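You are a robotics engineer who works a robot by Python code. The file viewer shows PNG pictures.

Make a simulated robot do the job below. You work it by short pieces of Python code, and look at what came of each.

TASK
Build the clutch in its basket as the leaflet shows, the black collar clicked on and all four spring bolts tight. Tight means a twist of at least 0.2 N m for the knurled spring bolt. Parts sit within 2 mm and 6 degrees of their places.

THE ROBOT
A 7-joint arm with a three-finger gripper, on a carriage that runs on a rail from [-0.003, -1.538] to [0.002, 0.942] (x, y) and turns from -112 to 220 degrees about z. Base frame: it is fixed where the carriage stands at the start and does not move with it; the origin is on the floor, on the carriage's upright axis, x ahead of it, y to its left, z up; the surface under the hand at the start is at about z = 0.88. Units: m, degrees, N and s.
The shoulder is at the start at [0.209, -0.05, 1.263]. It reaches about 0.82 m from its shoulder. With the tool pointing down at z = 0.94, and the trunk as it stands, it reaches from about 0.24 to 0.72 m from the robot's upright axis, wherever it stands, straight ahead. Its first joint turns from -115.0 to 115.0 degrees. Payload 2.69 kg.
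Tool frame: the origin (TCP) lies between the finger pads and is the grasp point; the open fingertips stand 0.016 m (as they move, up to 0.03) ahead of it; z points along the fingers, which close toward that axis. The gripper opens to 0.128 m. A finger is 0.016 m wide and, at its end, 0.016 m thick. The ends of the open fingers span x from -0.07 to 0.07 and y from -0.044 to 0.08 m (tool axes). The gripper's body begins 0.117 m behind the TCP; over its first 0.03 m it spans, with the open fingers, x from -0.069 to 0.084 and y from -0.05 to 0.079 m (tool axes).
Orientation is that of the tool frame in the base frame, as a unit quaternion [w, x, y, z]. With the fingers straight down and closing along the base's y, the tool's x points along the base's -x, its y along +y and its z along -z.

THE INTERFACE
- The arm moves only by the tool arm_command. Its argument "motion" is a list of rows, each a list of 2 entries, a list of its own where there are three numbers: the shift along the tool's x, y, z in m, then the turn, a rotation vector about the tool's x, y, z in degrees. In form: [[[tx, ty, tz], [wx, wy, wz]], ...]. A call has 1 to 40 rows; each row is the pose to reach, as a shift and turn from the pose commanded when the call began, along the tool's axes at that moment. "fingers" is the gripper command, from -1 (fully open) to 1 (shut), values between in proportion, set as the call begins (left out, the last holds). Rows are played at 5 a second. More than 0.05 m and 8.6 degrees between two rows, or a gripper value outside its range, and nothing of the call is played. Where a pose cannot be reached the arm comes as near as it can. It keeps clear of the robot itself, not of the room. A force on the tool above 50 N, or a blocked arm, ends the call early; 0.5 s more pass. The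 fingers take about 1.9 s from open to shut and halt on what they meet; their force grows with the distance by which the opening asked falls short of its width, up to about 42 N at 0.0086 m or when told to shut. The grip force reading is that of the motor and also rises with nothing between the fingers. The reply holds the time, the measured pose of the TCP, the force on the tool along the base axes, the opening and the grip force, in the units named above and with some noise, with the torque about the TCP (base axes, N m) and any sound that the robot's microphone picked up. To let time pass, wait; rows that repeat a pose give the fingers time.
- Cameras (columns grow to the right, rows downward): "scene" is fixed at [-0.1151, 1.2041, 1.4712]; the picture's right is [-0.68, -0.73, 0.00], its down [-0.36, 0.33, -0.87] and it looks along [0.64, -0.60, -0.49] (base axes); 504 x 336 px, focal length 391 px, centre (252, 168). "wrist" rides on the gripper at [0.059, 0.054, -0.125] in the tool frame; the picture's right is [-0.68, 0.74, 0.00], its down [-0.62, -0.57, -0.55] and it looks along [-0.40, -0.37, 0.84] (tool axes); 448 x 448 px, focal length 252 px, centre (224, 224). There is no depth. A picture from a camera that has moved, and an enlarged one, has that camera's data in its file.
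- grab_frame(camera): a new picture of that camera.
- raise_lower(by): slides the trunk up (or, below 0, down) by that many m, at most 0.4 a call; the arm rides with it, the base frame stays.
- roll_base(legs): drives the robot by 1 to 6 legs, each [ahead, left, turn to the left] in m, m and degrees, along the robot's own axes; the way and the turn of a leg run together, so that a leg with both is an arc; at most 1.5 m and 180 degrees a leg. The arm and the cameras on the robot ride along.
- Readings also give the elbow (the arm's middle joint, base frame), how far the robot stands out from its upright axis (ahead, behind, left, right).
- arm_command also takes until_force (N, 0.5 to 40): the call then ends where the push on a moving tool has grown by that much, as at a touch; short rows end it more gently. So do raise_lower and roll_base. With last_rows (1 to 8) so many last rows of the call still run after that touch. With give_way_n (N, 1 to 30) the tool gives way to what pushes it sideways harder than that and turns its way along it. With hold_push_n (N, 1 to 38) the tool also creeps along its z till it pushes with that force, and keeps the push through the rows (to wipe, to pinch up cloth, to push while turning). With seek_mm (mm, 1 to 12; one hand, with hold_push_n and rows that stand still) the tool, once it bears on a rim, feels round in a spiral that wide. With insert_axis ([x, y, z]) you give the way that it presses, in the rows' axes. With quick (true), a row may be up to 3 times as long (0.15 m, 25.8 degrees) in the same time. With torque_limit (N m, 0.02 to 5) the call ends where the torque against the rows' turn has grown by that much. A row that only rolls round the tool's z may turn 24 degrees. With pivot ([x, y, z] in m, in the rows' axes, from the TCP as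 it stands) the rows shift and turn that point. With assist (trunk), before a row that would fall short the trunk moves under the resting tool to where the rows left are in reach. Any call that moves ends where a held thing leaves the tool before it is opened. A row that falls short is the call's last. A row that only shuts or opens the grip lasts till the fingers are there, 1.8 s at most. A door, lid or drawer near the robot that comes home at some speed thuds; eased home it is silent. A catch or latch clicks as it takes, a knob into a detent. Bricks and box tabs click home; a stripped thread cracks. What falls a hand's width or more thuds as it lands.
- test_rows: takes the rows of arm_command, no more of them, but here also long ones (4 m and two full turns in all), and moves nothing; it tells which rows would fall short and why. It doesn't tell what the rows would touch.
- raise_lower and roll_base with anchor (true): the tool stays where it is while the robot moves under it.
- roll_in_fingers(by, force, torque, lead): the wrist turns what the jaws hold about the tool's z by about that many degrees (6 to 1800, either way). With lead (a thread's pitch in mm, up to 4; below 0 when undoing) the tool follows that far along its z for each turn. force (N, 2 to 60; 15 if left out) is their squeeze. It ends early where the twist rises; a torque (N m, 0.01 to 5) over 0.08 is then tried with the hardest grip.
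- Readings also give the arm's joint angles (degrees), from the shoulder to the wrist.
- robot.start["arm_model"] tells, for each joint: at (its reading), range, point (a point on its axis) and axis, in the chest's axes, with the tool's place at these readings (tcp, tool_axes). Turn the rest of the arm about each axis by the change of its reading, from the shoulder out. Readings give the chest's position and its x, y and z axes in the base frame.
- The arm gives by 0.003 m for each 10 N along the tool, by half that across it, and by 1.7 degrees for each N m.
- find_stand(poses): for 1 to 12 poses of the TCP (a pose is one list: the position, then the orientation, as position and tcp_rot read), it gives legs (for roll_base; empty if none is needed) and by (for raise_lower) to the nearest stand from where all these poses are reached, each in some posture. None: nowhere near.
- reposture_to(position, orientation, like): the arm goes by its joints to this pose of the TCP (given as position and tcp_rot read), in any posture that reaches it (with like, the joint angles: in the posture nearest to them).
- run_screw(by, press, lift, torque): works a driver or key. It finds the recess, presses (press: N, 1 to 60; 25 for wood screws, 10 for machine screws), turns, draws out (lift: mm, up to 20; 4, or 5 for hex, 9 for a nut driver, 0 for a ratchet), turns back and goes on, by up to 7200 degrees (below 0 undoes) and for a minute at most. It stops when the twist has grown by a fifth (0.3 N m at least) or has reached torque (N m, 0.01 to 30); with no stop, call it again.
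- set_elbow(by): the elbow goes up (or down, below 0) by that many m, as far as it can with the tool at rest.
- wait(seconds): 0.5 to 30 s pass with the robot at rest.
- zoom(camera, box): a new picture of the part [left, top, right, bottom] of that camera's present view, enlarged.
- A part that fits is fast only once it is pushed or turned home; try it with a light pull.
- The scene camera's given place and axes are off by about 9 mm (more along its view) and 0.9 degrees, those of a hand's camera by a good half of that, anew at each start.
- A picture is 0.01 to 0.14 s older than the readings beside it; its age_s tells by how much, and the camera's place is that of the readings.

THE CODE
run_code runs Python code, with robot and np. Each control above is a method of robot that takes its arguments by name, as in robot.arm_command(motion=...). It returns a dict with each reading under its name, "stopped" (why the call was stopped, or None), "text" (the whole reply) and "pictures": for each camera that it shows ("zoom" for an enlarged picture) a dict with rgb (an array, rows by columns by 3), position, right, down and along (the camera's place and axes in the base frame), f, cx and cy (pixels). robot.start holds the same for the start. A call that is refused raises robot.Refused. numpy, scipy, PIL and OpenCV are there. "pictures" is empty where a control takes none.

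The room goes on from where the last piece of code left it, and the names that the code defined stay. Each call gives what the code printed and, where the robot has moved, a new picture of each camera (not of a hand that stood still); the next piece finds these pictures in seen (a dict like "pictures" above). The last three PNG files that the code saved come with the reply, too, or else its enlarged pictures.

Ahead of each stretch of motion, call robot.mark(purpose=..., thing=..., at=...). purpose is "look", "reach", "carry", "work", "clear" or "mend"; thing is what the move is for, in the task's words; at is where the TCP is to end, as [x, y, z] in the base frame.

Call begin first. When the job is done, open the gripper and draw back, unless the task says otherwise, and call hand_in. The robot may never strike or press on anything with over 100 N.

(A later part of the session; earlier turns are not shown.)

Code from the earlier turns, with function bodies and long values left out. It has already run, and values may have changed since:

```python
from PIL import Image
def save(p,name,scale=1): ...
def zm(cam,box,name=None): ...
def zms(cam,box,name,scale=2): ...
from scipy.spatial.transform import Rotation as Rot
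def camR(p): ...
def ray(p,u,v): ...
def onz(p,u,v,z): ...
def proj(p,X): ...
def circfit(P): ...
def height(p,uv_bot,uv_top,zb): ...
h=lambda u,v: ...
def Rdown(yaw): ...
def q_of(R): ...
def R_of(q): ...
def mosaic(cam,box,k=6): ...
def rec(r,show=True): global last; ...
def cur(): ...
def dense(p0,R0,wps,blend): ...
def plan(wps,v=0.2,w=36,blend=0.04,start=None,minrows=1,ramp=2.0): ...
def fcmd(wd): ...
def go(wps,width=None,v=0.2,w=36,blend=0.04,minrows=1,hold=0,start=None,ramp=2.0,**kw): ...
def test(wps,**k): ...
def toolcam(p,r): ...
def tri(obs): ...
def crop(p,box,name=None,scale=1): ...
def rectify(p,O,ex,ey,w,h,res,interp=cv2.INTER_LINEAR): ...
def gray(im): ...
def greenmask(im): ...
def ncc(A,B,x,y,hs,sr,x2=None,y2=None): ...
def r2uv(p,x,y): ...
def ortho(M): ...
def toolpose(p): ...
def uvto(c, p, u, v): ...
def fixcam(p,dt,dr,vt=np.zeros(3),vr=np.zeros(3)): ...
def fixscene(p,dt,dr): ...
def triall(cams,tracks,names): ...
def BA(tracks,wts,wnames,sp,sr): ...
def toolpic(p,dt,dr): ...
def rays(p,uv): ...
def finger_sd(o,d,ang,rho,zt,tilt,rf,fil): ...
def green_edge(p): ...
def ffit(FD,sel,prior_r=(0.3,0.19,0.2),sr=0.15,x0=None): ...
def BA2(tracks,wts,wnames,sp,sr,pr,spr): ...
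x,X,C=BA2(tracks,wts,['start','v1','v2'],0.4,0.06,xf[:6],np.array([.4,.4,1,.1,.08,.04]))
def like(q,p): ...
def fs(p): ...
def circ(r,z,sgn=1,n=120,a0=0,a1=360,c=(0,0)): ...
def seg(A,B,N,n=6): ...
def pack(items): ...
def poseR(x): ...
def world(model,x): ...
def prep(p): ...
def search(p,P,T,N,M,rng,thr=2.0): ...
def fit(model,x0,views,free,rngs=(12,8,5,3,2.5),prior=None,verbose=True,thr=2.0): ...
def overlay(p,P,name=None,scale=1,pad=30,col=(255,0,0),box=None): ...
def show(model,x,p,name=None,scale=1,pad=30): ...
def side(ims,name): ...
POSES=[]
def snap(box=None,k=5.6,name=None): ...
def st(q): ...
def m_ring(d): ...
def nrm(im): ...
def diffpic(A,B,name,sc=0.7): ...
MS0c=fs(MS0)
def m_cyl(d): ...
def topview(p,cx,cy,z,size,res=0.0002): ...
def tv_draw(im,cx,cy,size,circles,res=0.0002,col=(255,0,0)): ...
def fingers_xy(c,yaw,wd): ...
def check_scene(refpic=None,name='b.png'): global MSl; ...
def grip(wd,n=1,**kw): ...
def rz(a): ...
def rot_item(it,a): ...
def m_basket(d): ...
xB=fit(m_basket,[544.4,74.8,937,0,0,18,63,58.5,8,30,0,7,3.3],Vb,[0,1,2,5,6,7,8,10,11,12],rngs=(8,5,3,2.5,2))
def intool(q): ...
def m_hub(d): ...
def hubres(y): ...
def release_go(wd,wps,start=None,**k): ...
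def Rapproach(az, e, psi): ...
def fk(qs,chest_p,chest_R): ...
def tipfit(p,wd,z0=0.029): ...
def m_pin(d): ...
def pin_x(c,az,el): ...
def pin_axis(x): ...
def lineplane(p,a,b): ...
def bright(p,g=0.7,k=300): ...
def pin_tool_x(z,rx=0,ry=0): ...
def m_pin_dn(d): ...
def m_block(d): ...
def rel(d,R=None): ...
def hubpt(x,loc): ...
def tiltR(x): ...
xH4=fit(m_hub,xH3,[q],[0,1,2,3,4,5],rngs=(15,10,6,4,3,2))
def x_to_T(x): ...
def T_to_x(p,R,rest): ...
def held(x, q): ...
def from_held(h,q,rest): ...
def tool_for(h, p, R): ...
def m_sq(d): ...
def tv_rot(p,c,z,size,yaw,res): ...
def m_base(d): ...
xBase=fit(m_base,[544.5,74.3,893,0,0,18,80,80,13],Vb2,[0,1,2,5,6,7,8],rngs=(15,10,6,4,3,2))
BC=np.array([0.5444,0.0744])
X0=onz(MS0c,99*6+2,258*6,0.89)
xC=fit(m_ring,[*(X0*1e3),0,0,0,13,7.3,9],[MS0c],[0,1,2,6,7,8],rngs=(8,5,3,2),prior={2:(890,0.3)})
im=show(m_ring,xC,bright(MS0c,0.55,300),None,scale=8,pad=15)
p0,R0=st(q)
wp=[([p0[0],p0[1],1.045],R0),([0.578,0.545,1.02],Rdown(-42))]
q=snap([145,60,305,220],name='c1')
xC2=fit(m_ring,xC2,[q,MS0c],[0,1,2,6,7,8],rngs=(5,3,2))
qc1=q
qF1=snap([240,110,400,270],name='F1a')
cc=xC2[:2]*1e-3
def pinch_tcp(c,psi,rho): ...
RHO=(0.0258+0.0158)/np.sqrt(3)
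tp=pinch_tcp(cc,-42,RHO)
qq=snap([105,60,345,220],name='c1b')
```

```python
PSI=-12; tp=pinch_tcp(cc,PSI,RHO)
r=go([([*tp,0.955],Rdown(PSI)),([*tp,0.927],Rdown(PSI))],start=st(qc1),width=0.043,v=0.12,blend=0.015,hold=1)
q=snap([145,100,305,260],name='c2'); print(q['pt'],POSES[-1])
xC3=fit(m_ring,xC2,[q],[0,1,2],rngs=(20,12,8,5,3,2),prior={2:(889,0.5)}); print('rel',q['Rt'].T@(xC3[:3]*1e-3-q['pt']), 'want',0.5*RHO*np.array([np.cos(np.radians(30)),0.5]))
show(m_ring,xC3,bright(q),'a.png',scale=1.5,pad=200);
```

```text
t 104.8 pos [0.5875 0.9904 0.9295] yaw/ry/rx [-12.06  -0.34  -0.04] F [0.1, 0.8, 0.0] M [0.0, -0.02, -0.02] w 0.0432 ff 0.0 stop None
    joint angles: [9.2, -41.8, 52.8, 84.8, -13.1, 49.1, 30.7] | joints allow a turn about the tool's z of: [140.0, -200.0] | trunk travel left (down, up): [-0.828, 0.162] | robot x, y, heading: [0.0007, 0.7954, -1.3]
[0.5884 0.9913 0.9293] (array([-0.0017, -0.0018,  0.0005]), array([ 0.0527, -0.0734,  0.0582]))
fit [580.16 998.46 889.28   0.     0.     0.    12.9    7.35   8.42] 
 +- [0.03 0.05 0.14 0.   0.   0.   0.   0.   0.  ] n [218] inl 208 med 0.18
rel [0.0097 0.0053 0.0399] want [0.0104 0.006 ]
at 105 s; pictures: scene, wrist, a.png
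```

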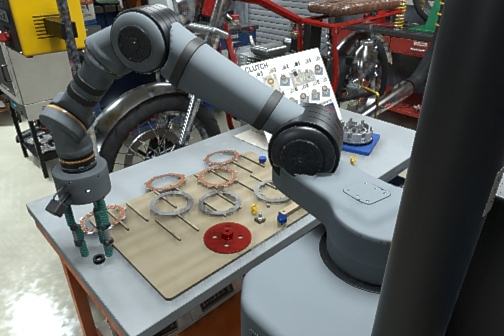

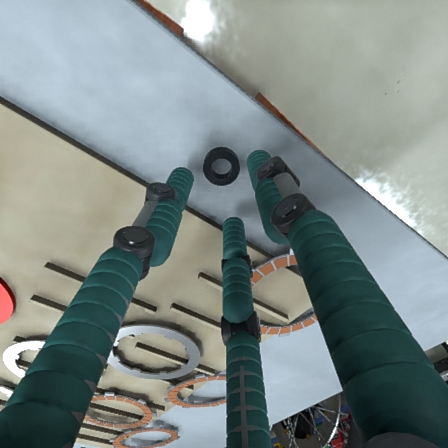

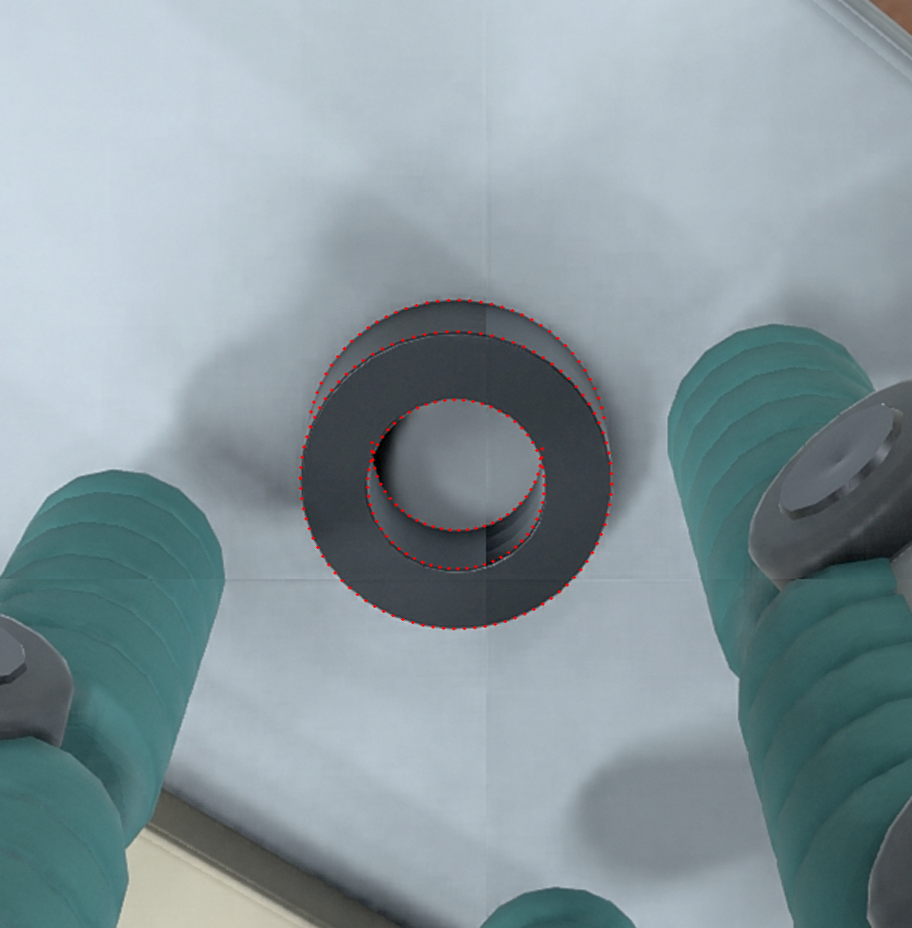

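```python
r=go([(q['pt']+[0,0,-0.0164],Rdown(PSI))],start=st(q),v=0.025,hold=1,until_force=4)
r=grip(0.0255)
q=snap([145,100,305,260],name='c3'); print(q['pt'],POSES[-1])
xC4=fit(m_ring,xC3,[q],[0,1,2,3,4],rngs=(20,12,8,5,3,2),prior={2:(889,1)}); hC=held(xC4,q); print('rel',hC[0])
show(m_ring,xC4,bright(q),'a.png',scale=1.5,pad=200);
```

```text
t 106.2 pos [0.586  0.9903 0.9121] yaw/ry/rx [-12.05   0.58  -0.05] F [-0.6, 0.0, 0.1] M [-0.02, 0.0, -0.01] w 0.0432 ff 0.1 stop None
    joint angles: [9.0, -41.2, 55.4, 84.0, -12.2, 47.8, 30.3] | joints allow a turn about the tool's z of: [140.0, -200.0] | trunk travel left (down, up): [-0.828, 0.162] | robot x, y, heading: [0.0007, 0.7954, -1.3]
t 107.0 pos [0.5859 0.9904 0.9121] yaw/ry/rx [-12.05   0.58  -0.05] F [0.1, 0.1, -0.2] M [-0.02, 0.0, -0.03] w 0.032 ff 21.7 stop None
    mean force: [0.09, -0.06, 0.15] | joint angles: [9.0, -41.2, 55.4, 84.0, -12.2, 47.8, 30.3] | joints allow a turn about the tool's z of: [140.0, -200.0] | trunk travel left (down, up): [-0.828, 0.162] | robot x, y, heading: [0.0007, 0.7954, -1.3]
[0.586  0.9908 0.9118] (array([-0.0002, -0.0007,  0.0007]), array([0.051 , 0.0856, 0.0456]))
fit [577.81 997.58 889.19   0.04   0.08   0.    12.9    7.35   8.42] 
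 +- [0.03 0.05 0.16 0.18 0.19 0.   0.   0.   0.  ] n [191] inl 175 med 0.17
rel [0.0092 0.005  0.0226]
at 107 s; pictures: scene, wrist, a.png
```

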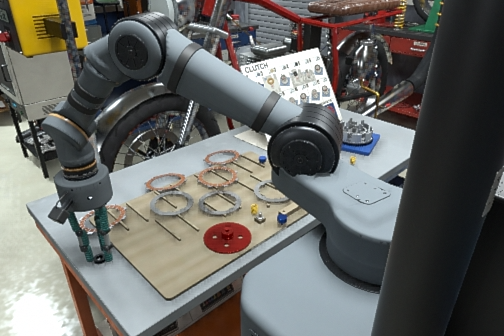

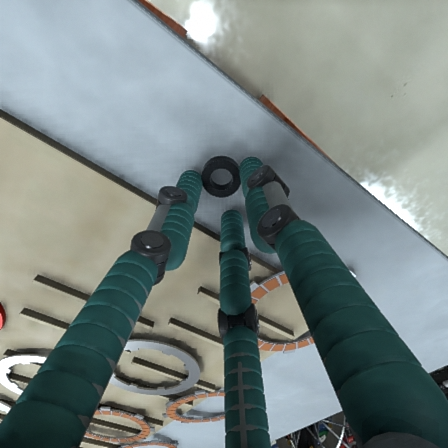

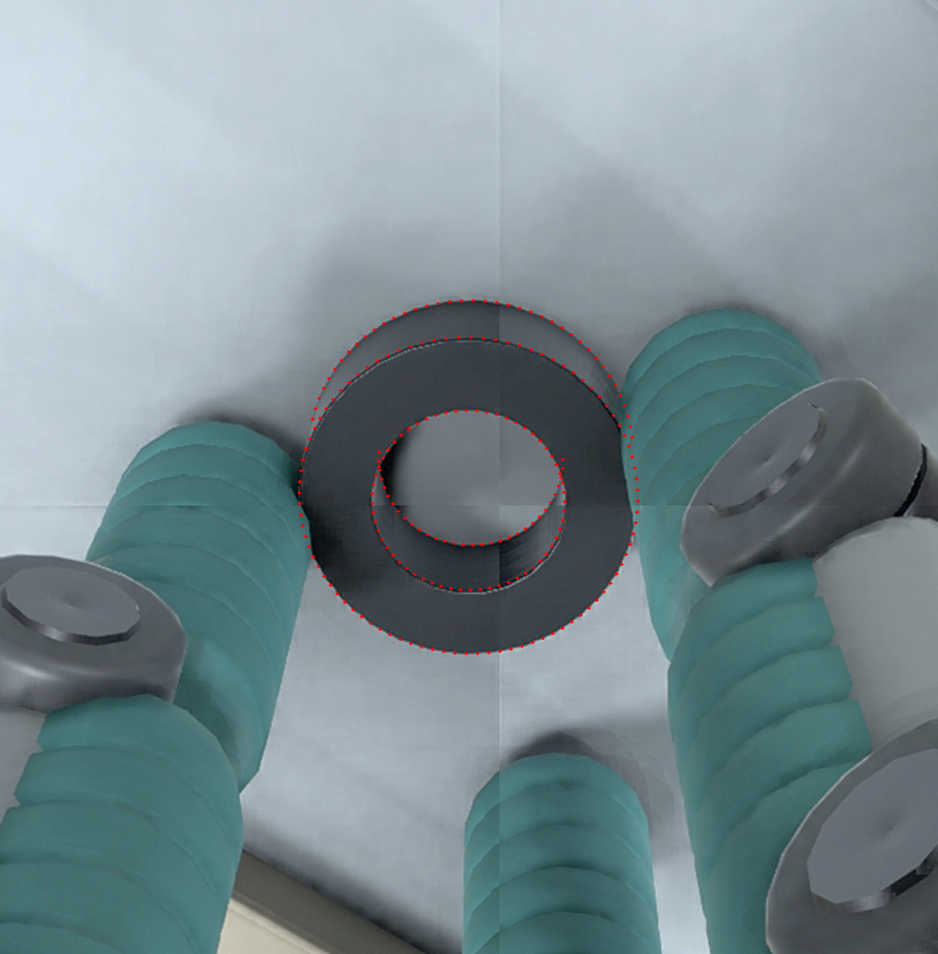

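```python
robot.mark(purpose='carry',thing='black collar',at=[0.5475,0.0645,0.964])
p0,R0=st(q)
r=go([(p0+[0,0,0.05],R0),([0.56,0.90,1.015],Rdown(-42))],start=st(q),blend=0.03)
r=rec(robot.roll_base(legs=[[0,-0.44,0]]))
q=snap([145,100,305,260],name='c4')
xC5=fit(m_ring,from_held(hC,q,xC4[6:]),[q],[0,1,2,3,4],rngs=(12,8,5,3,2)); hC2=held(xC5,q); print(hC2[0])
Rt=Rdown(-42); Pt=np.array([*BC,0.983])-Rt.apply(hC2[0]); print(Pt)
wp=[(Pt+[0,0,0.012],Rt),(Pt,Rt)]
print(test(wp+[(Pt-[0,0,0.05],Rt)],blend=0.01))
r=go(wp,start=st(q),blend=0.01,hold=1)
q=snap([105,20,345,260],name='c5'); print(q['pt'],POSES[-1])
xHs=fit(m_hub,np.r_[544.5,74.3,915.5,0,0,-72,xH4[6:]],[q],[0,1,2,3,4,5],rngs=(20,14,10,6,4,3,2))
xB2=fit(m_basket,np.r_[xHs[:2],xHs[2]+22.5,0,0,17.7,xB[6:]],[q],[0,1,2,5],rngs=(6,4,3,2))
xC5=fit(m_ring,from_held(hC2,q,xC4[6:]),[q],[0,1,2,3,4],rngs=(12,8,5,3,2))
show(m_hub,xHs,q,'a.png',pad=120);
```

```text
t 108.9 pos [0.5607 0.9006 1.0131] yaw/ry/rx [-41.73  -0.11  -0.04] F [0.1, 0.4, -0.5] M [0.0, -0.01, -0.01] w 0.032 ff 22.5 stop None
    joint angles: [16.6, -41.5, 33.9, 100.1, -14.4, 53.7, 51.4] | joints allow a turn about the tool's z of: [120.0, -220.0] | trunk travel left (down, up): [-0.828, 0.162] | robot x, y, heading: [0.0007, 0.7954, -1.3]
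t 111.9 pos [0.5594 0.454  1.0142] yaw/ry/rx [-41.94  -0.15   0.07] F [-0.2, -0.7, -0.8] M [0.03, -0.01, 0.02] w 0.032 ff 22.2 stop None
    joint angles: [16.5, -41.6, 33.9, 100.1, -14.4, 53.6, 51.4] | trunk travel left (down, up): [-0.828, 0.162] | robot x, y, heading: [0.0032, 0.3547, -1.8]
fit [555.95 463.93 991.17  -0.27  -0.66 -29.91  12.9    7.35   8.42] 
 +- [0.02 0.06 0.15 0.17 0.19 0.   0.   0.   0.  ] n [193] inl 179 med 0.19
[0.0092 0.005  0.0227]
[0.5479 0.0645 1.0057]
every row is in reach
t 114.7 pos [0.5469 0.0648 1.0061] yaw/ry/rx [-41.94  -0.11  -0.04] F [0.5, -1.1, -0.4] M [-0.03, 0.05, 0.03] w 0.032 ff 22.3 stop None
    joint angles: [44.2, -21.1, 40.3, 89.2, -15.8, 58.8, 1.5] | joints allow a turn about the tool's z of: [180.0, -170.0] | trunk travel left (down, up): [-0.828, 0.162] | robot x, y, heading: [0.0032, 0.3544, -1.8]
[0.5469 0.065  1.0065] (array([-0.0001, -0.0005, -0.0008]), array([0.0152, 0.0068, 0.093 ]))
fit [543.52  73.53 914.59  -0.05   0.06 -70.71  56.     2.68  42.48  39.98  36.17  17.72   6.18  29.58   4.98   3.21  47.72   7.18   7.91] 
 +- [0.02 0.02 0.05 0.03 0.03 0.04 0.   0.   0.   0.   0.   0.   0.   0.   0.   0.   0.   0.   0.  ] n [381] inl 324 med 0.28
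fit [543.64  73.81 937.27   0.     0.    17.86  63.26  57.69   6.97  30.     0.52   6.99   3.66] 
 +- [0.03 0.03 0.1  0.   0.   0.05 0.   0.   0.   0.   0.   0.   0.  ] n [102] inl 54 med 0.92
fit [543.49  74.91 983.85  -0.22  -0.56 -29.92  12.9    7.35   8.42] 
 +- [0.02 0.06 0.16 0.17 0.19 0.   0.   0.   0.  ] n [187] inl 165 med 0.16
at 115 s; pictures: scene, wrist, a.png
```

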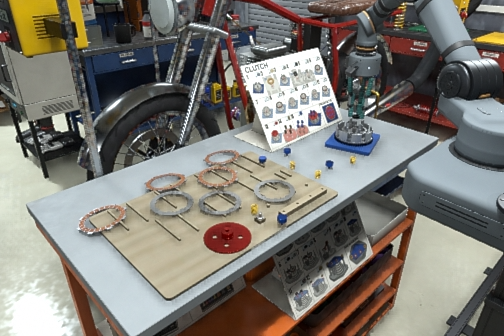

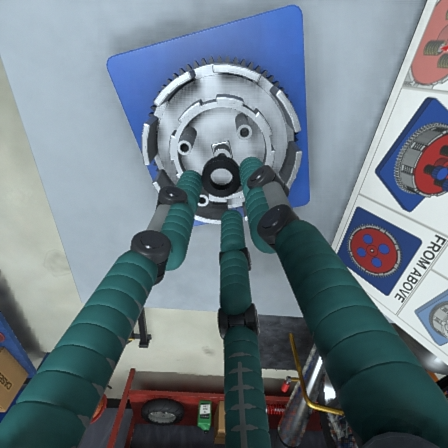

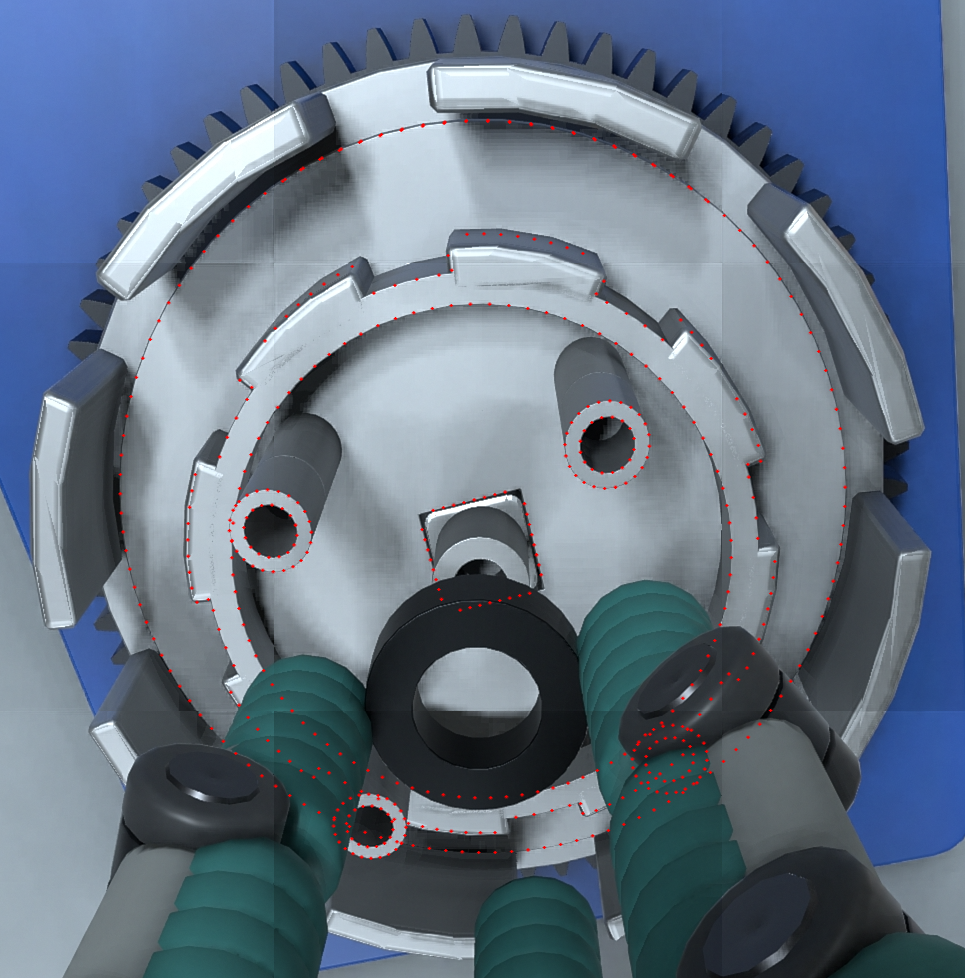

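```python
def shift(ds,dyaw=0,q_=None,**k):
    p0,R0=st(q_ or q); R1=Rot.from_euler('z',dyaw,degrees=True)*R0
    return go([(p0+np.array(d,float)*1e-3,R1) for d in ds],start=(p0,R0),**k)
r=shift([(0.1,-1.1,-8),(0.1,-1.1,-35)],v=0.05,blend=0.004,hold=1)
def meas_c(name):
    global q,xHs,xB2,xC5
    q=snap([105,20,345,260],name=name); print(q['pt'],POSES[-1])
    xHs=fit(m_hub,xHs,[q],[0,1,2,3,4,5],rngs=(20,14,10,6,4,3,2),verbose=False)
    xB2=fit(m_basket,np.r_[xHs[:2]+[0.1,0.25],xHs[2]+22.6,0,0,17.7,xB[6:]],[q],[0,1,2,5],rngs=(6,4,3,2),verbose=False)
    xC5=fit(m_ring,from_held(hC2,q,xC4[6:]),[q],[0,1,2,3,4],rngs=(12,8,5,3,2),verbose=False)
    print('hub',xHs[:6].round(2),'\nbasket',xB2[:6].round(2),'\ncollar',xC5[:6].round(2))
    c_=crop(q,[470,620,870,1020]); overlay(c_,np.vstack([world(m_ring,xC5)[0],world(m_basket,xB2)[0][-50:]]),'a.png',scale=2.5,box=[0,0,400,400])
meas_c('c6')
```

```text
t 116.1 pos [0.5495 0.0618 0.971 ] yaw/ry/rx [-41.94  -0.11  -0.04] F [-0.2, -0.3, -0.2] M [0.01, -0.02, -0.03] w 0.032 ff 21.7 stop None
    joint angles: [44.2, -21.0, 44.8, 90.0, -13.9, 52.6, 3.3] | joints allow a turn about the tool's z of: [180.0, -170.0] | trunk travel left (down, up): [-0.828, 0.162] | robot x, y, heading: [0.0032, 0.3544, -1.8]
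[0.5493 0.0628 0.971 ] (array([ 0.0004, -0.0019,  0.0001]), array([ 0.0432, -0.0586, -0.0159]))
hub [544.15  73.29 914.1   -0.1    0.07 -70.59] 
basket [544.39  73.65 937.18   0.     0.    17.98] 
collar [545.83  72.69 948.6    0.02  -0.27 -29.86]
at 116 s; pictures: scene, wrist, a.png
```

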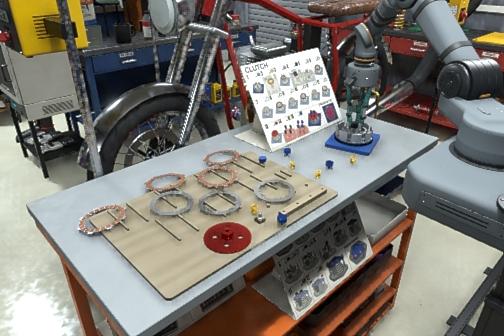

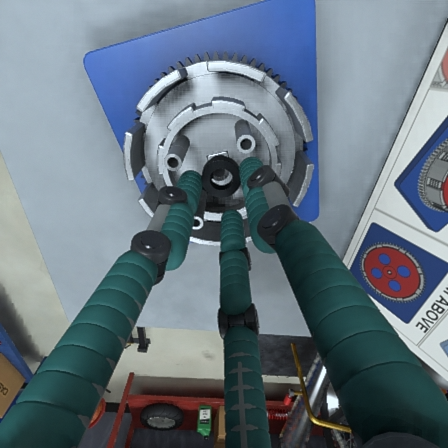

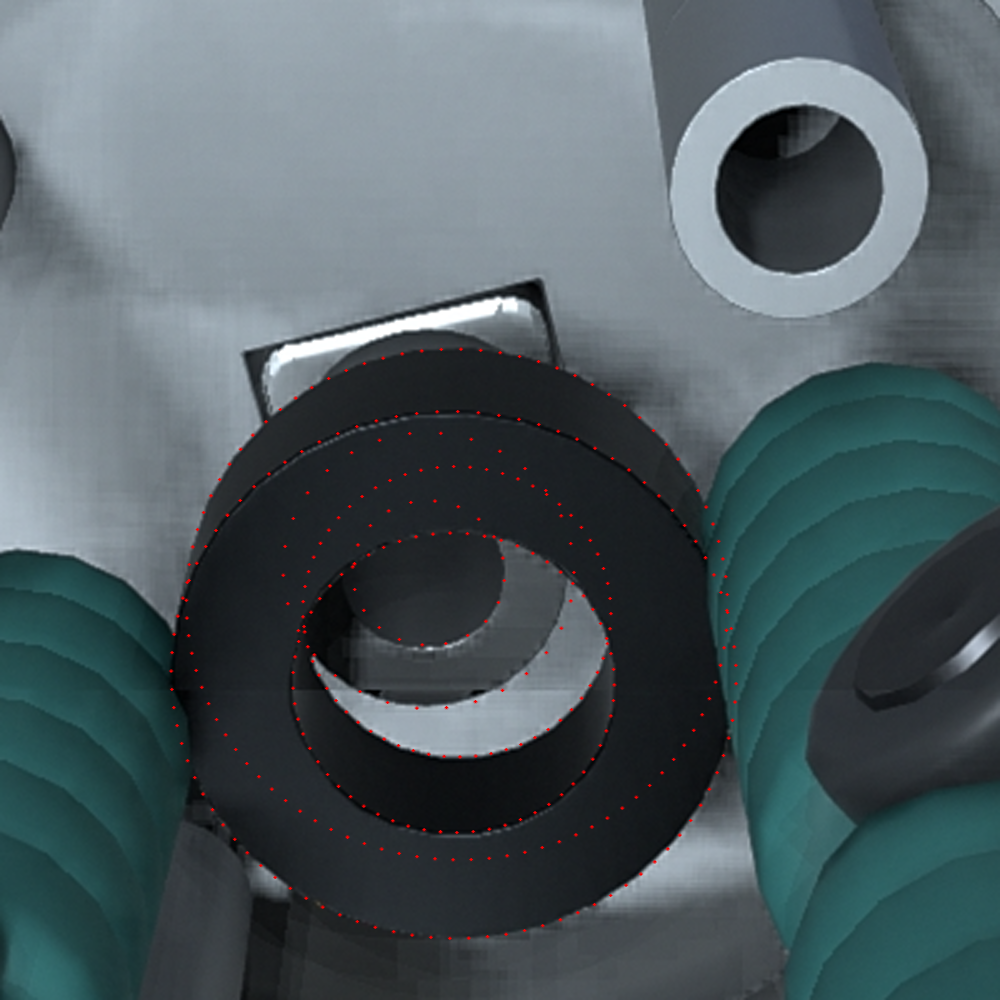

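```python
r=shift([(-1.5,1.0,-1.0)],v=0.02,hold=1)
meas_c('c7')
```

```text
t 117.0 pos [0.5471 0.0646 0.9717] yaw/ry/rx [-41.94  -0.21  -0.08] F [0.9, -0.3, 0.2] M [0.0, -0.01, -0.01] w 0.032 ff 22.1 stop None
    joint angles: [44.3, -21.2, 44.5, 90.9, -13.7, 51.8, 3.7] | joints allow a turn about the tool's z of: [180.0, -180.0] | trunk travel left (down, up): [-0.828, 0.162] | robot x, y, heading: [0.0032, 0.3544, -1.8]
[0.5474 0.0647 0.9711] (array([-0.0006, -0.0002,  0.0012]), array([ 0.0895, -0.0641,  0.1509]))
hub [543.92  73.55 915.26  -0.14   0.03 -70.69] 
basket [544.04  74.01 938.35   0.     0.    17.91] 
collar [543.97  74.57 948.49  -0.37  -0.51 -29.96]
at 117 s; pictures: scene, wrist, a.png
```

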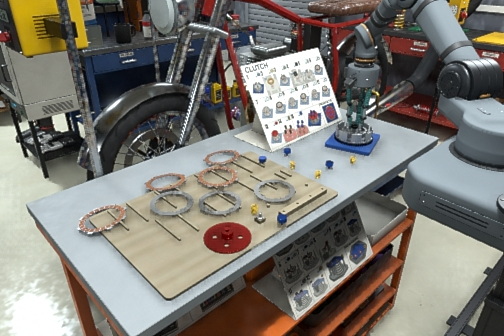

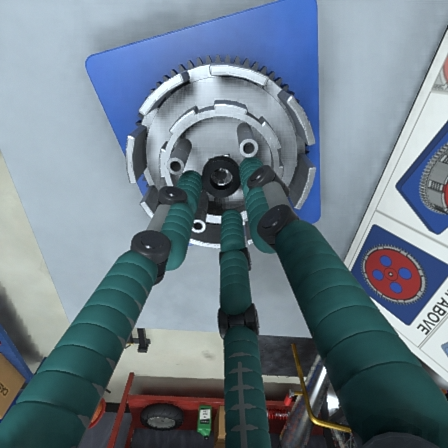

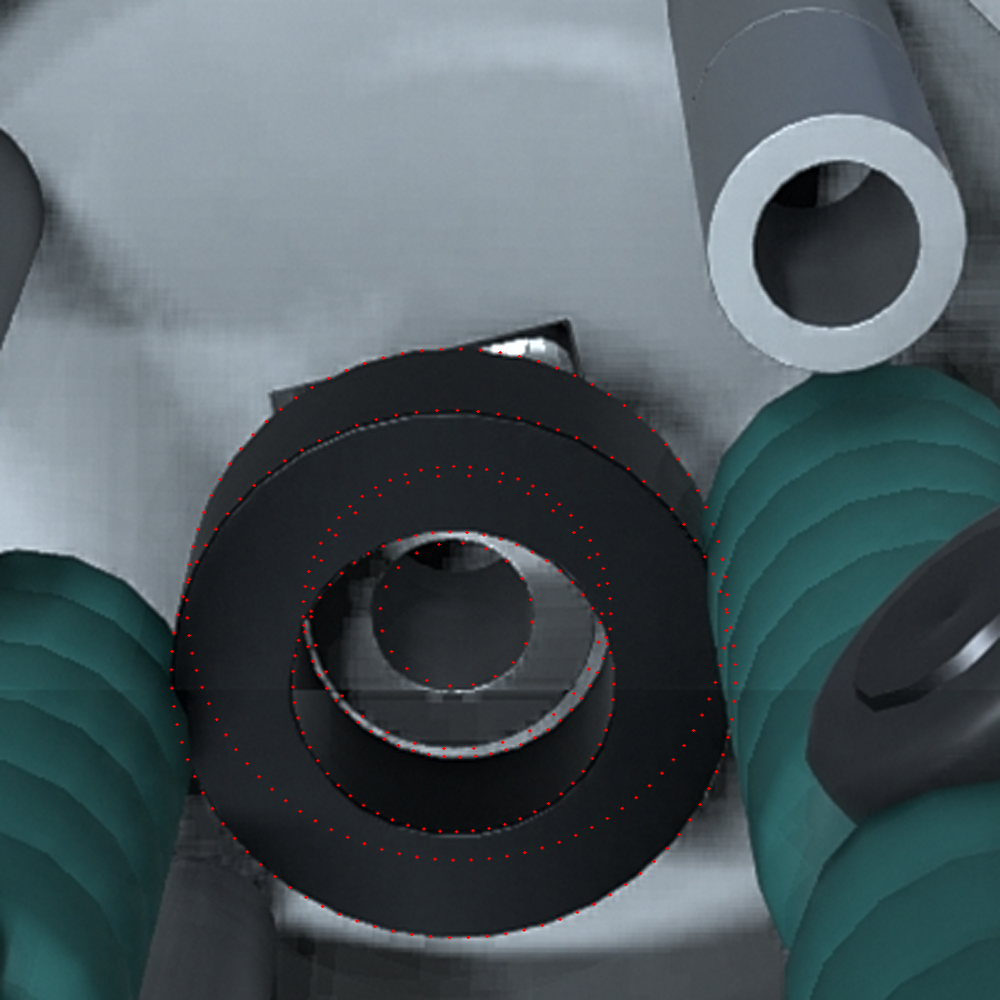

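```python
r=shift([(0,-0.3,-1),(0,-0.3,-7.5)],v=0.005,blend=0.001,ramp=1,until_force=3)
meas_c('c8')
```

```text
t 119.0 pos [0.5466 0.0654 0.9629] yaw/ry/rx [-41.94  -0.21  -0.08] F [0.1, -0.2, -0.8] M [-0.01, -0.01, 0.0] w 0.032 ff 21.9 stop None
    joint angles: [44.3, -21.1, 45.5, 91.0, -13.3, 50.4, 3.9] | joints allow a turn about the tool's z of: [180.0, -180.0] | trunk travel left (down, up): [-0.828, 0.162] | robot x, y, heading: [0.0032, 0.3544, -1.8]
[0.547  0.0649 0.9631] (array([-0.0008,  0.0009, -0.0004]), array([0.0934, 0.0403, 0.1197]))
hub [543.66  74.67 914.77  -0.12  -0.01 -70.7 ] 
basket [543.83  75.   937.82   0.     0.    17.8 ] 
collar [543.62  74.83 940.52  -0.23  -0.76 -29.94]
at 119 s; pictures: scene, wrist, a.png
```

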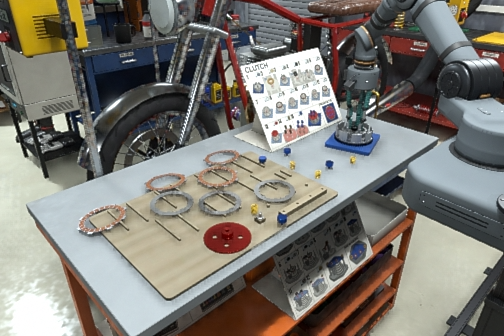

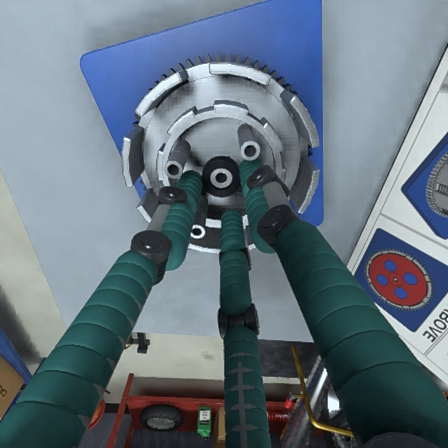

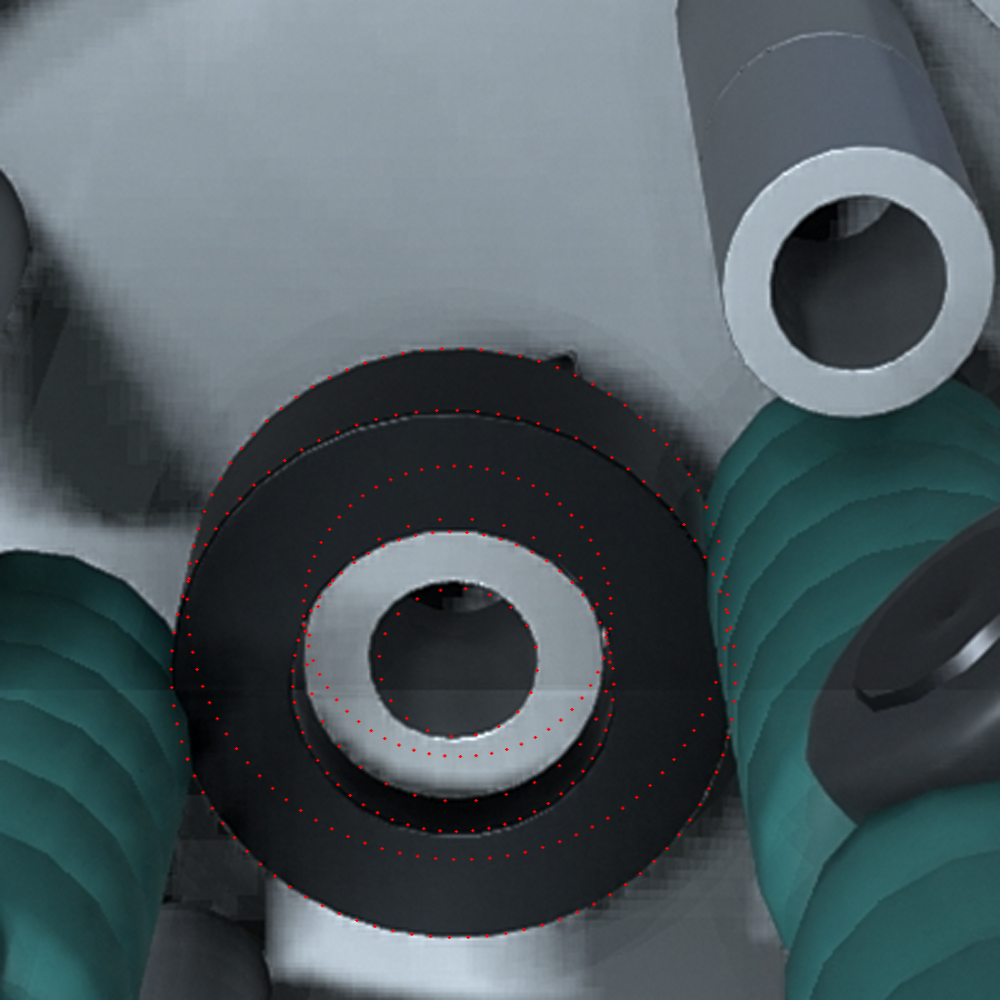

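```python
robot.mark(purpose='work',thing='black collar',at=[0.544,0.0745,0.959])
p0,R0=st(q)
r=release_go(0.0375,[(p0+[0,0,0.010],R0)],start=(p0,R0),v=0.04,hold=0)
q=snap([105,20,345,260],name='c9')
xHs=fit(m_hub,xHs,[q],[0,1,2,3,4,5],rngs=(20,14,10,6,4,3,2),verbose=False); print(xHs[:6],q['pt'])
xC6=fit(m_ring,np.r_[xHs[:2]+[0.1,0.2],xHs[2]+7.2+9.5,0,0,0,xC4[6:]],[q],[0,1,2],rngs=(12,8,5,3,2),prior={0:(xHs[0],0.3),1:(xHs[1]+0.2,0.3)}); print('collar top over hub floor',xC6[2]-xHs[2]-7.18)
show(m_ring,xC6,bright(q),'a.png',scale=2.5,pad=100);
```

```text
t 120.4 pos [0.5483 0.0646 0.9751] yaw/ry/rx [-41.94  -0.21  -0.08] F [0.1, 0.6, -0.3] M [-0.01, -0.02, 0.05] w 0.0374 ff 0.0 stop None
    joint angles: [44.1, -21.0, 44.0, 90.8, -13.9, 52.5, 3.3] | joints allow a turn about the tool's z of: [180.0, -180.0] | trunk travel left (down, up): [-0.828, 0.162] | robot x, y, heading: [0.0032, 0.3544, -1.8]
[544.5122  73.9667 914.9662  -0.0338   0.0582 -70.6974] [0.5482 0.0649 0.9751]
fit [544.42  74.12 933.5    0.     0.     0.    12.9    7.35   8.42] 
 +- [0.02 0.06 0.16 0.   0.   0.   0.   0.   0.  ] n [170] inl 153 med 0.18
collar top over hub floor 11.355752791831215
at 120 s; pictures: scene, wrist, a.png
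```

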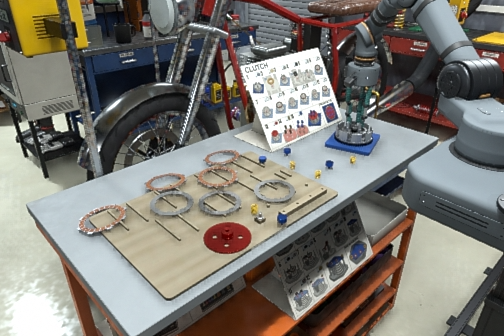

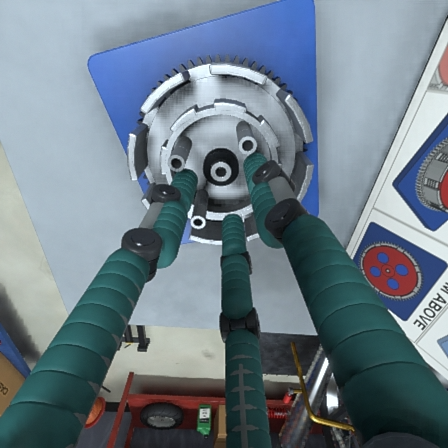

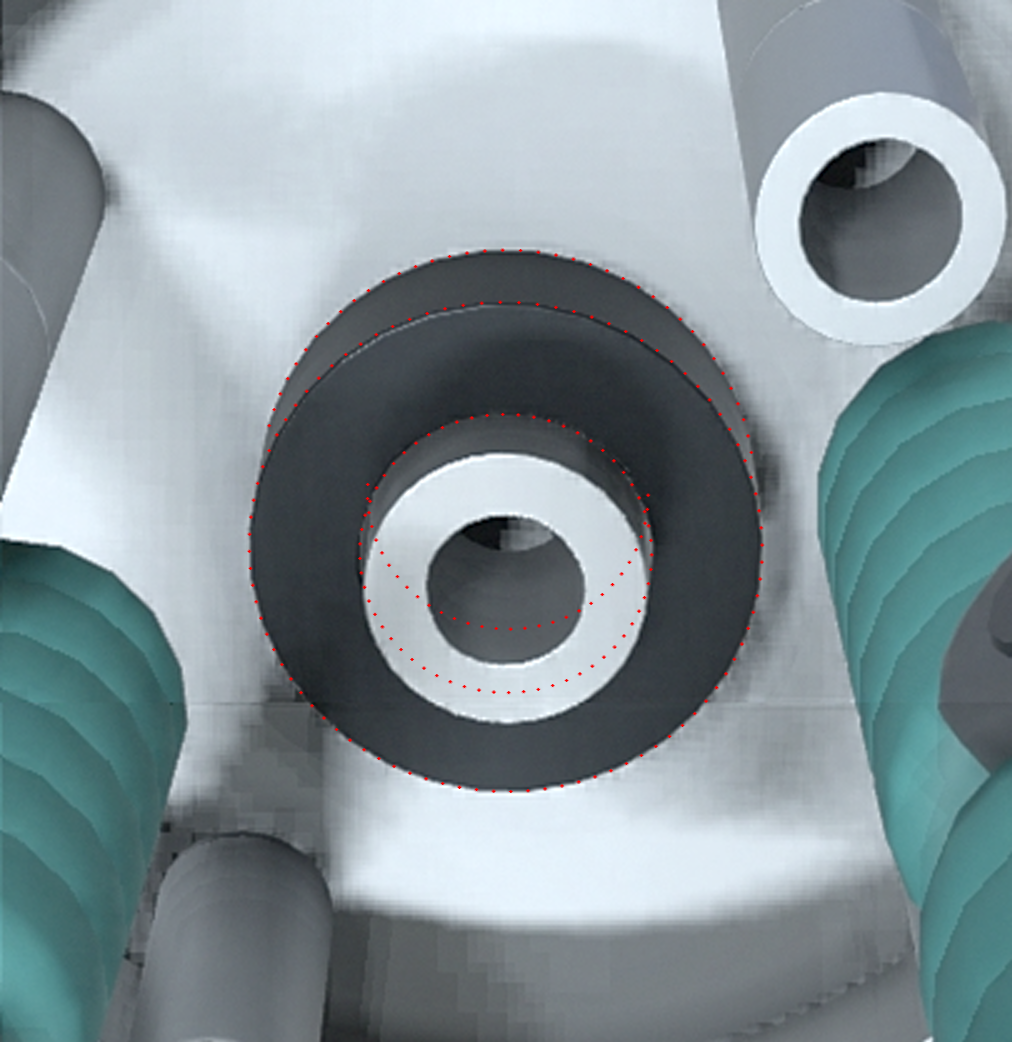

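```python
p0,R0=st(q); tgt=np.r_[xC6[:2]*1e-3+[0.0001,-0.0003],0.968]
r=release_go(0.017,[(np.r_[tgt[:2],0.9735],R0),(tgt,R0)],start=(p0,R0),v=0.03,blend=0.003,hold=1)
q=snap([105,20,345,260],name='c10')
xHs=fit(m_hub,xHs,[q],[0,1,2,3,4,5],rngs=(20,14,10,6,4,3,2),verbose=False); print(xHs[:6],q['pt'],xHs[:2]+[0,0.2]-q['pt'][:2]*1e3)
crop(bright(q),[400,600,950,1150],'a.png',1.8);
```

```text
t 122.2 pos [0.5427 0.0711 0.9668] yaw/ry/rx [-41.94  -0.21  -0.08] F [-0.4, -0.3, 0.2] M [-0.01, -0.02, -0.03] w 0.0165 ff 0.0 stop None
    joint angles: [44.2, -21.8, 43.8, 93.7, -13.0, 49.3, 5.0] | joints allow a turn about the tool's z of: [170.0, -180.0] | trunk travel left (down, up): [-0.828, 0.162] | robot x, y, heading: [0.0032, 0.3544, -1.8]
[544.8246  73.0472 915.109   -0.1122   0.0493 -70.6831] [0.5434 0.0716 0.967 ] [1.4279 1.6397]
at 122 s; pictures: scene, wrist, a.png
```

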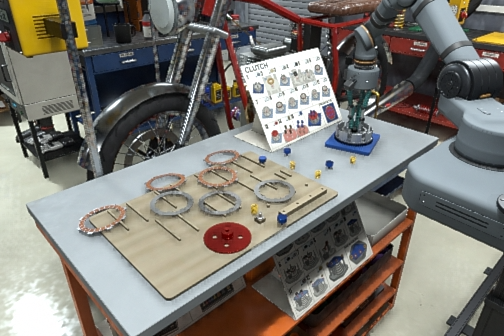

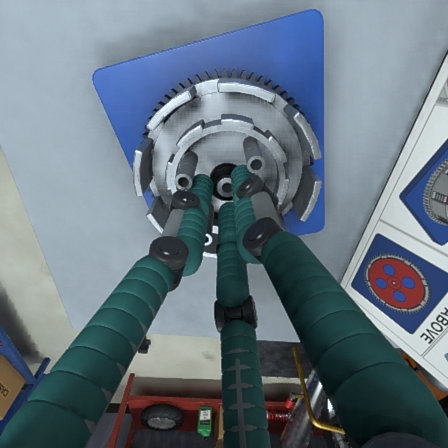

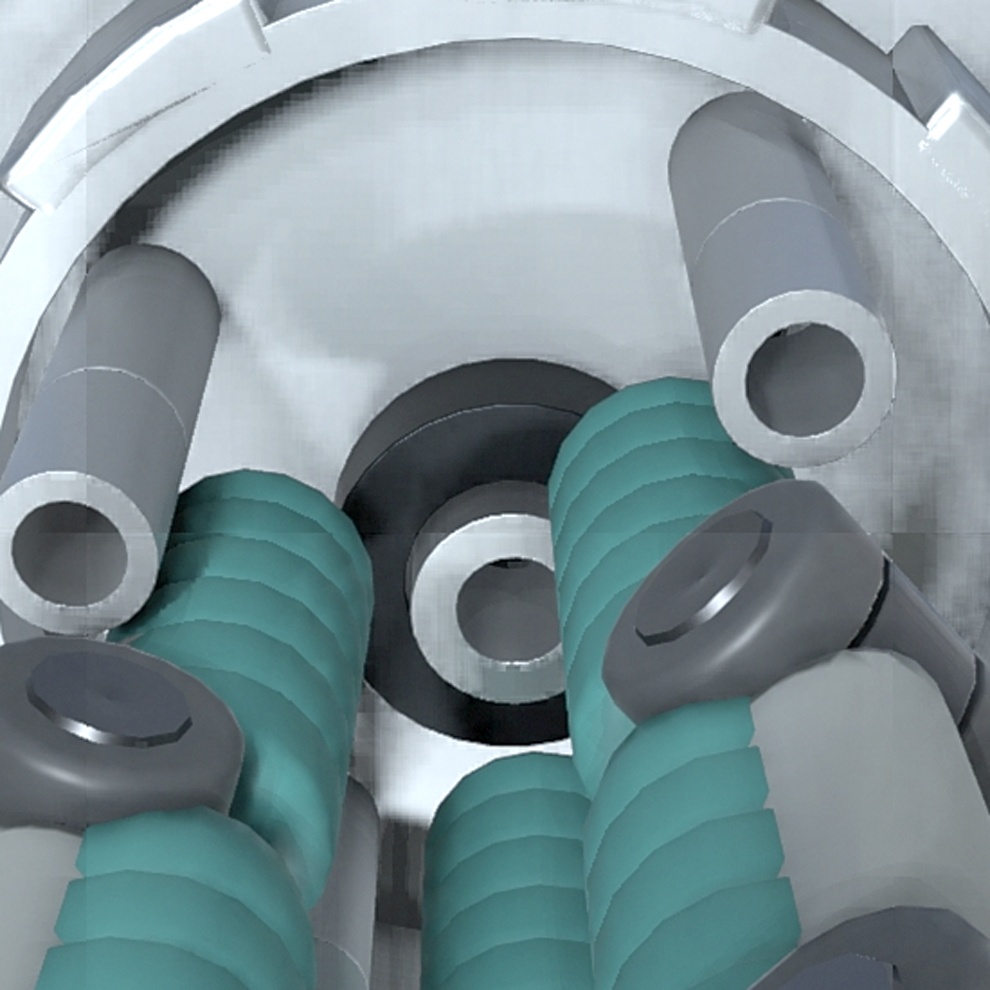

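```python
r=shift([(1.4,1.5,0),(1.4,1.5,-9)],v=0.007,blend=0.001,ramp=1,until_force=3)
q=snap([105,20,345,260],name='c11')
xHs=fit(m_hub,xHs,[q],[0,1,2,3,4,5],rngs=(20,14,10,6,4,3,2),verbose=False); print(xHs[:6],q['pt'],xHs[:2]+[0,0.2]-q['pt'][:2]*1e3, 'tcp over hub floor',q['pt'][2]*1e3-xHs[2]-7.18)
crop(bright(q),[400,600,950,1150],'a.png',1.8);
```

```text
t 124.3 pos [0.5449 0.0745 0.9611] yaw/ry/rx [-41.94  -0.21  -0.08] F [-0.5, 1.4, 0.4] M [0.0, 0.0, -0.04] w 0.0165 ff 0.1 stop stopped in row 8: the force on the tool changed by as much as was asked; the commanded pose now lies on the row's line, as far along as the tool got
    joint angles: [43.9, -21.7, 44.7, 93.5, -12.8, 48.5, 5.5] | joints allow a turn about the tool's z of: [180.0, -180.0] | trunk travel left (down, up): [-0.829, 0.161] | robot x, y, heading: [0.0032, 0.3544, -1.8] | heard: snap | stopped in row 8: the force on the tool changed by as much as was asked; the commanded pose now lies on the row's line, as far along as the tool got
[543.4855  73.9373 914.596   -0.1408   0.012  -71.1219] [0.5445 0.0745 0.961 ] [-1.034  -0.3784] tcp over hub floor 39.248088402900926
at 124 s; pictures: scene, wrist, a.png
```

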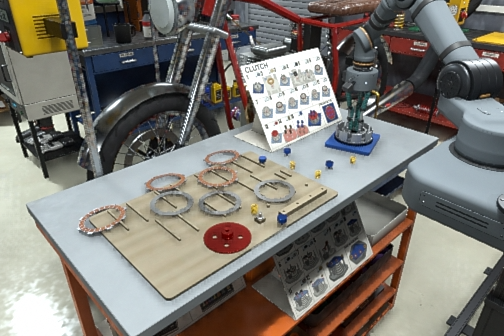

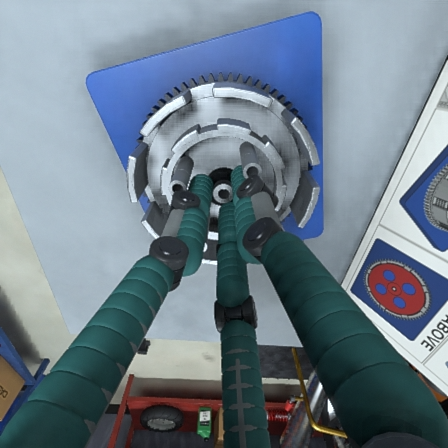

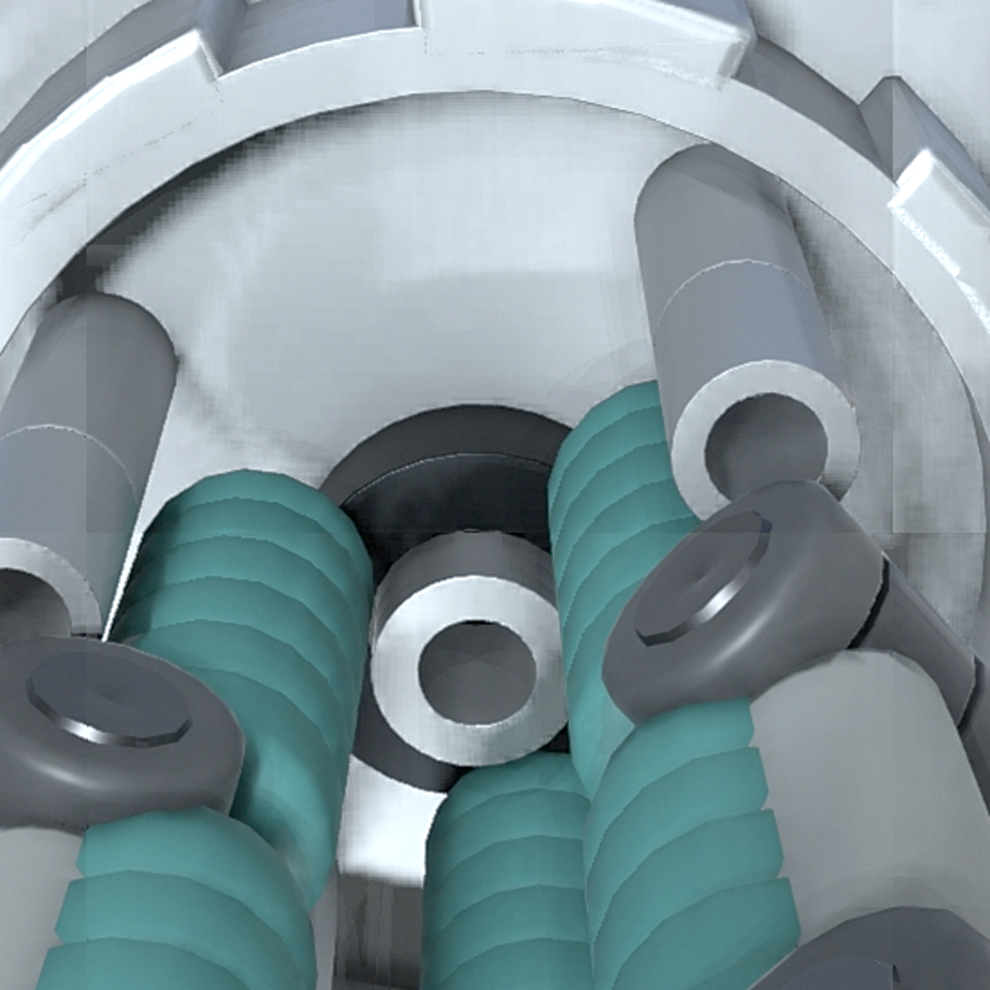

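```python
def collar_h(q,xHs,z0=10):
    xs=fit(m_cyl,[xHs[0],xHs[1]+0.2,xHs[2]+23.4,0,0,0,7,0.01],[q],[0,1],rngs=(6,4,2),verbose=False)
    out=[]
    for z_ in (8,9,10,11,12):
        xc=fit(m_ring,np.r_[xs[:2],xHs[2]+7.18+z_,0,0,0,xC4[6:]],[q],[2],rngs=(4,3,2),verbose=False); out.append(round(xc[2]-xHs[2]-7.18,2))
    print('shaft',xs[:3],'collar top over floor',out); return xc
xc=collar_h(q,xHs); xc[2]=xHs[2]+7.18+11.3
show(m_ring,xc,bright(q,0.6),'a.png',scale=3,pad=50);
```

```text
shaft [543.6513  74.1731 937.996 ] collar top over floor [np.float64(8.26), np.float64(9.75), np.float64(9.74), np.float64(9.78), np.float64(11.64)]
at 124 s; pictures: a.png
```

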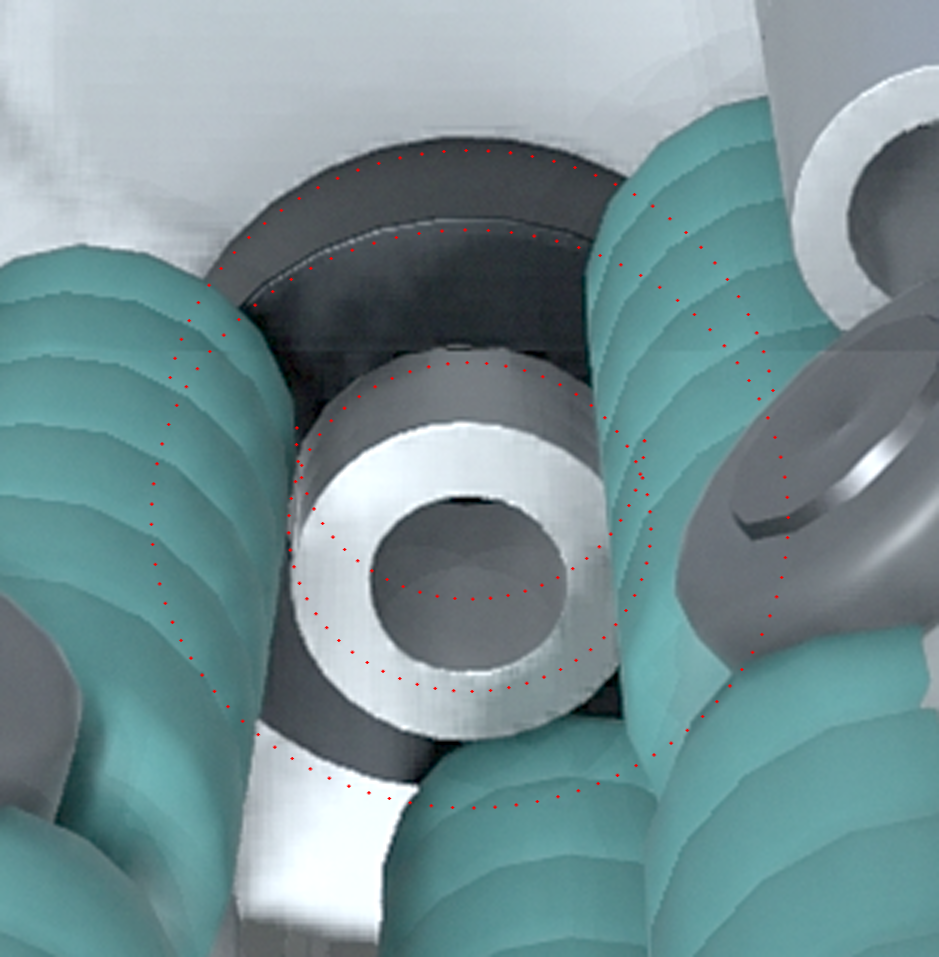

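```python
r=shift([(-0.5,-0.2,-8)],v=0.006,ramp=1,until_force=13)
q=snap([105,20,345,260],name='c12')
xHs=fit(m_hub,xHs,[q],[0,1,2,3,4,5],rngs=(20,14,10,6,4,3,2),verbose=False); print(xHs[:6],q['pt'],xHs[:2]+[0,0.2]-q['pt'][:2]*1e3, 'tcp over hub floor',q['pt'][2]*1e3-xHs[2]-7.18)
xc=collar_h(q,xHs); xc[2]=xHs[2]+7.18+9.75
show(m_ring,xc,bright(q,0.6),'a.png',scale=3,pad=50);
```

```text
t 126.4 pos [0.5464 0.0756 0.9594] yaw/ry/rx [-41.94  -0.21  -0.08] F [-0.3, -0.5, 3.1] M [0.0, 0.02, 0.0] w 0.0165 ff 0.1 stop stopped in row 8: the force on the tool changed by as much as was asked; the commanded pose now lies on the row's line, as far along as the tool got
    joint angles: [43.8, -21.6, 44.8, 93.4, -12.7, 48.4, 5.6] | joints allow a turn about the tool's z of: [180.0, -180.0] | trunk travel left (down, up): [-0.829, 0.161] | robot x, y, heading: [0.0032, 0.3544, -1.8] | stopped in row 8: the force on the tool changed by as much as was asked; the commanded pose now lies on the row's line, as far along as the tool got
[544.0793  74.2555 913.8104  -0.117    0.0332 -71.0518] [0.5456 0.0749 0.9596] [-1.483  -0.4893] tcp over hub floor 38.567762289807725
shaft [544.1679  74.4371 937.2104] collar top over floor [np.float64(8.63), np.float64(9.66), np.float64(9.66), np.float64(10.03), np.float64(11.28)]
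at 126 s; pictures: scene, wrist, a.png
```

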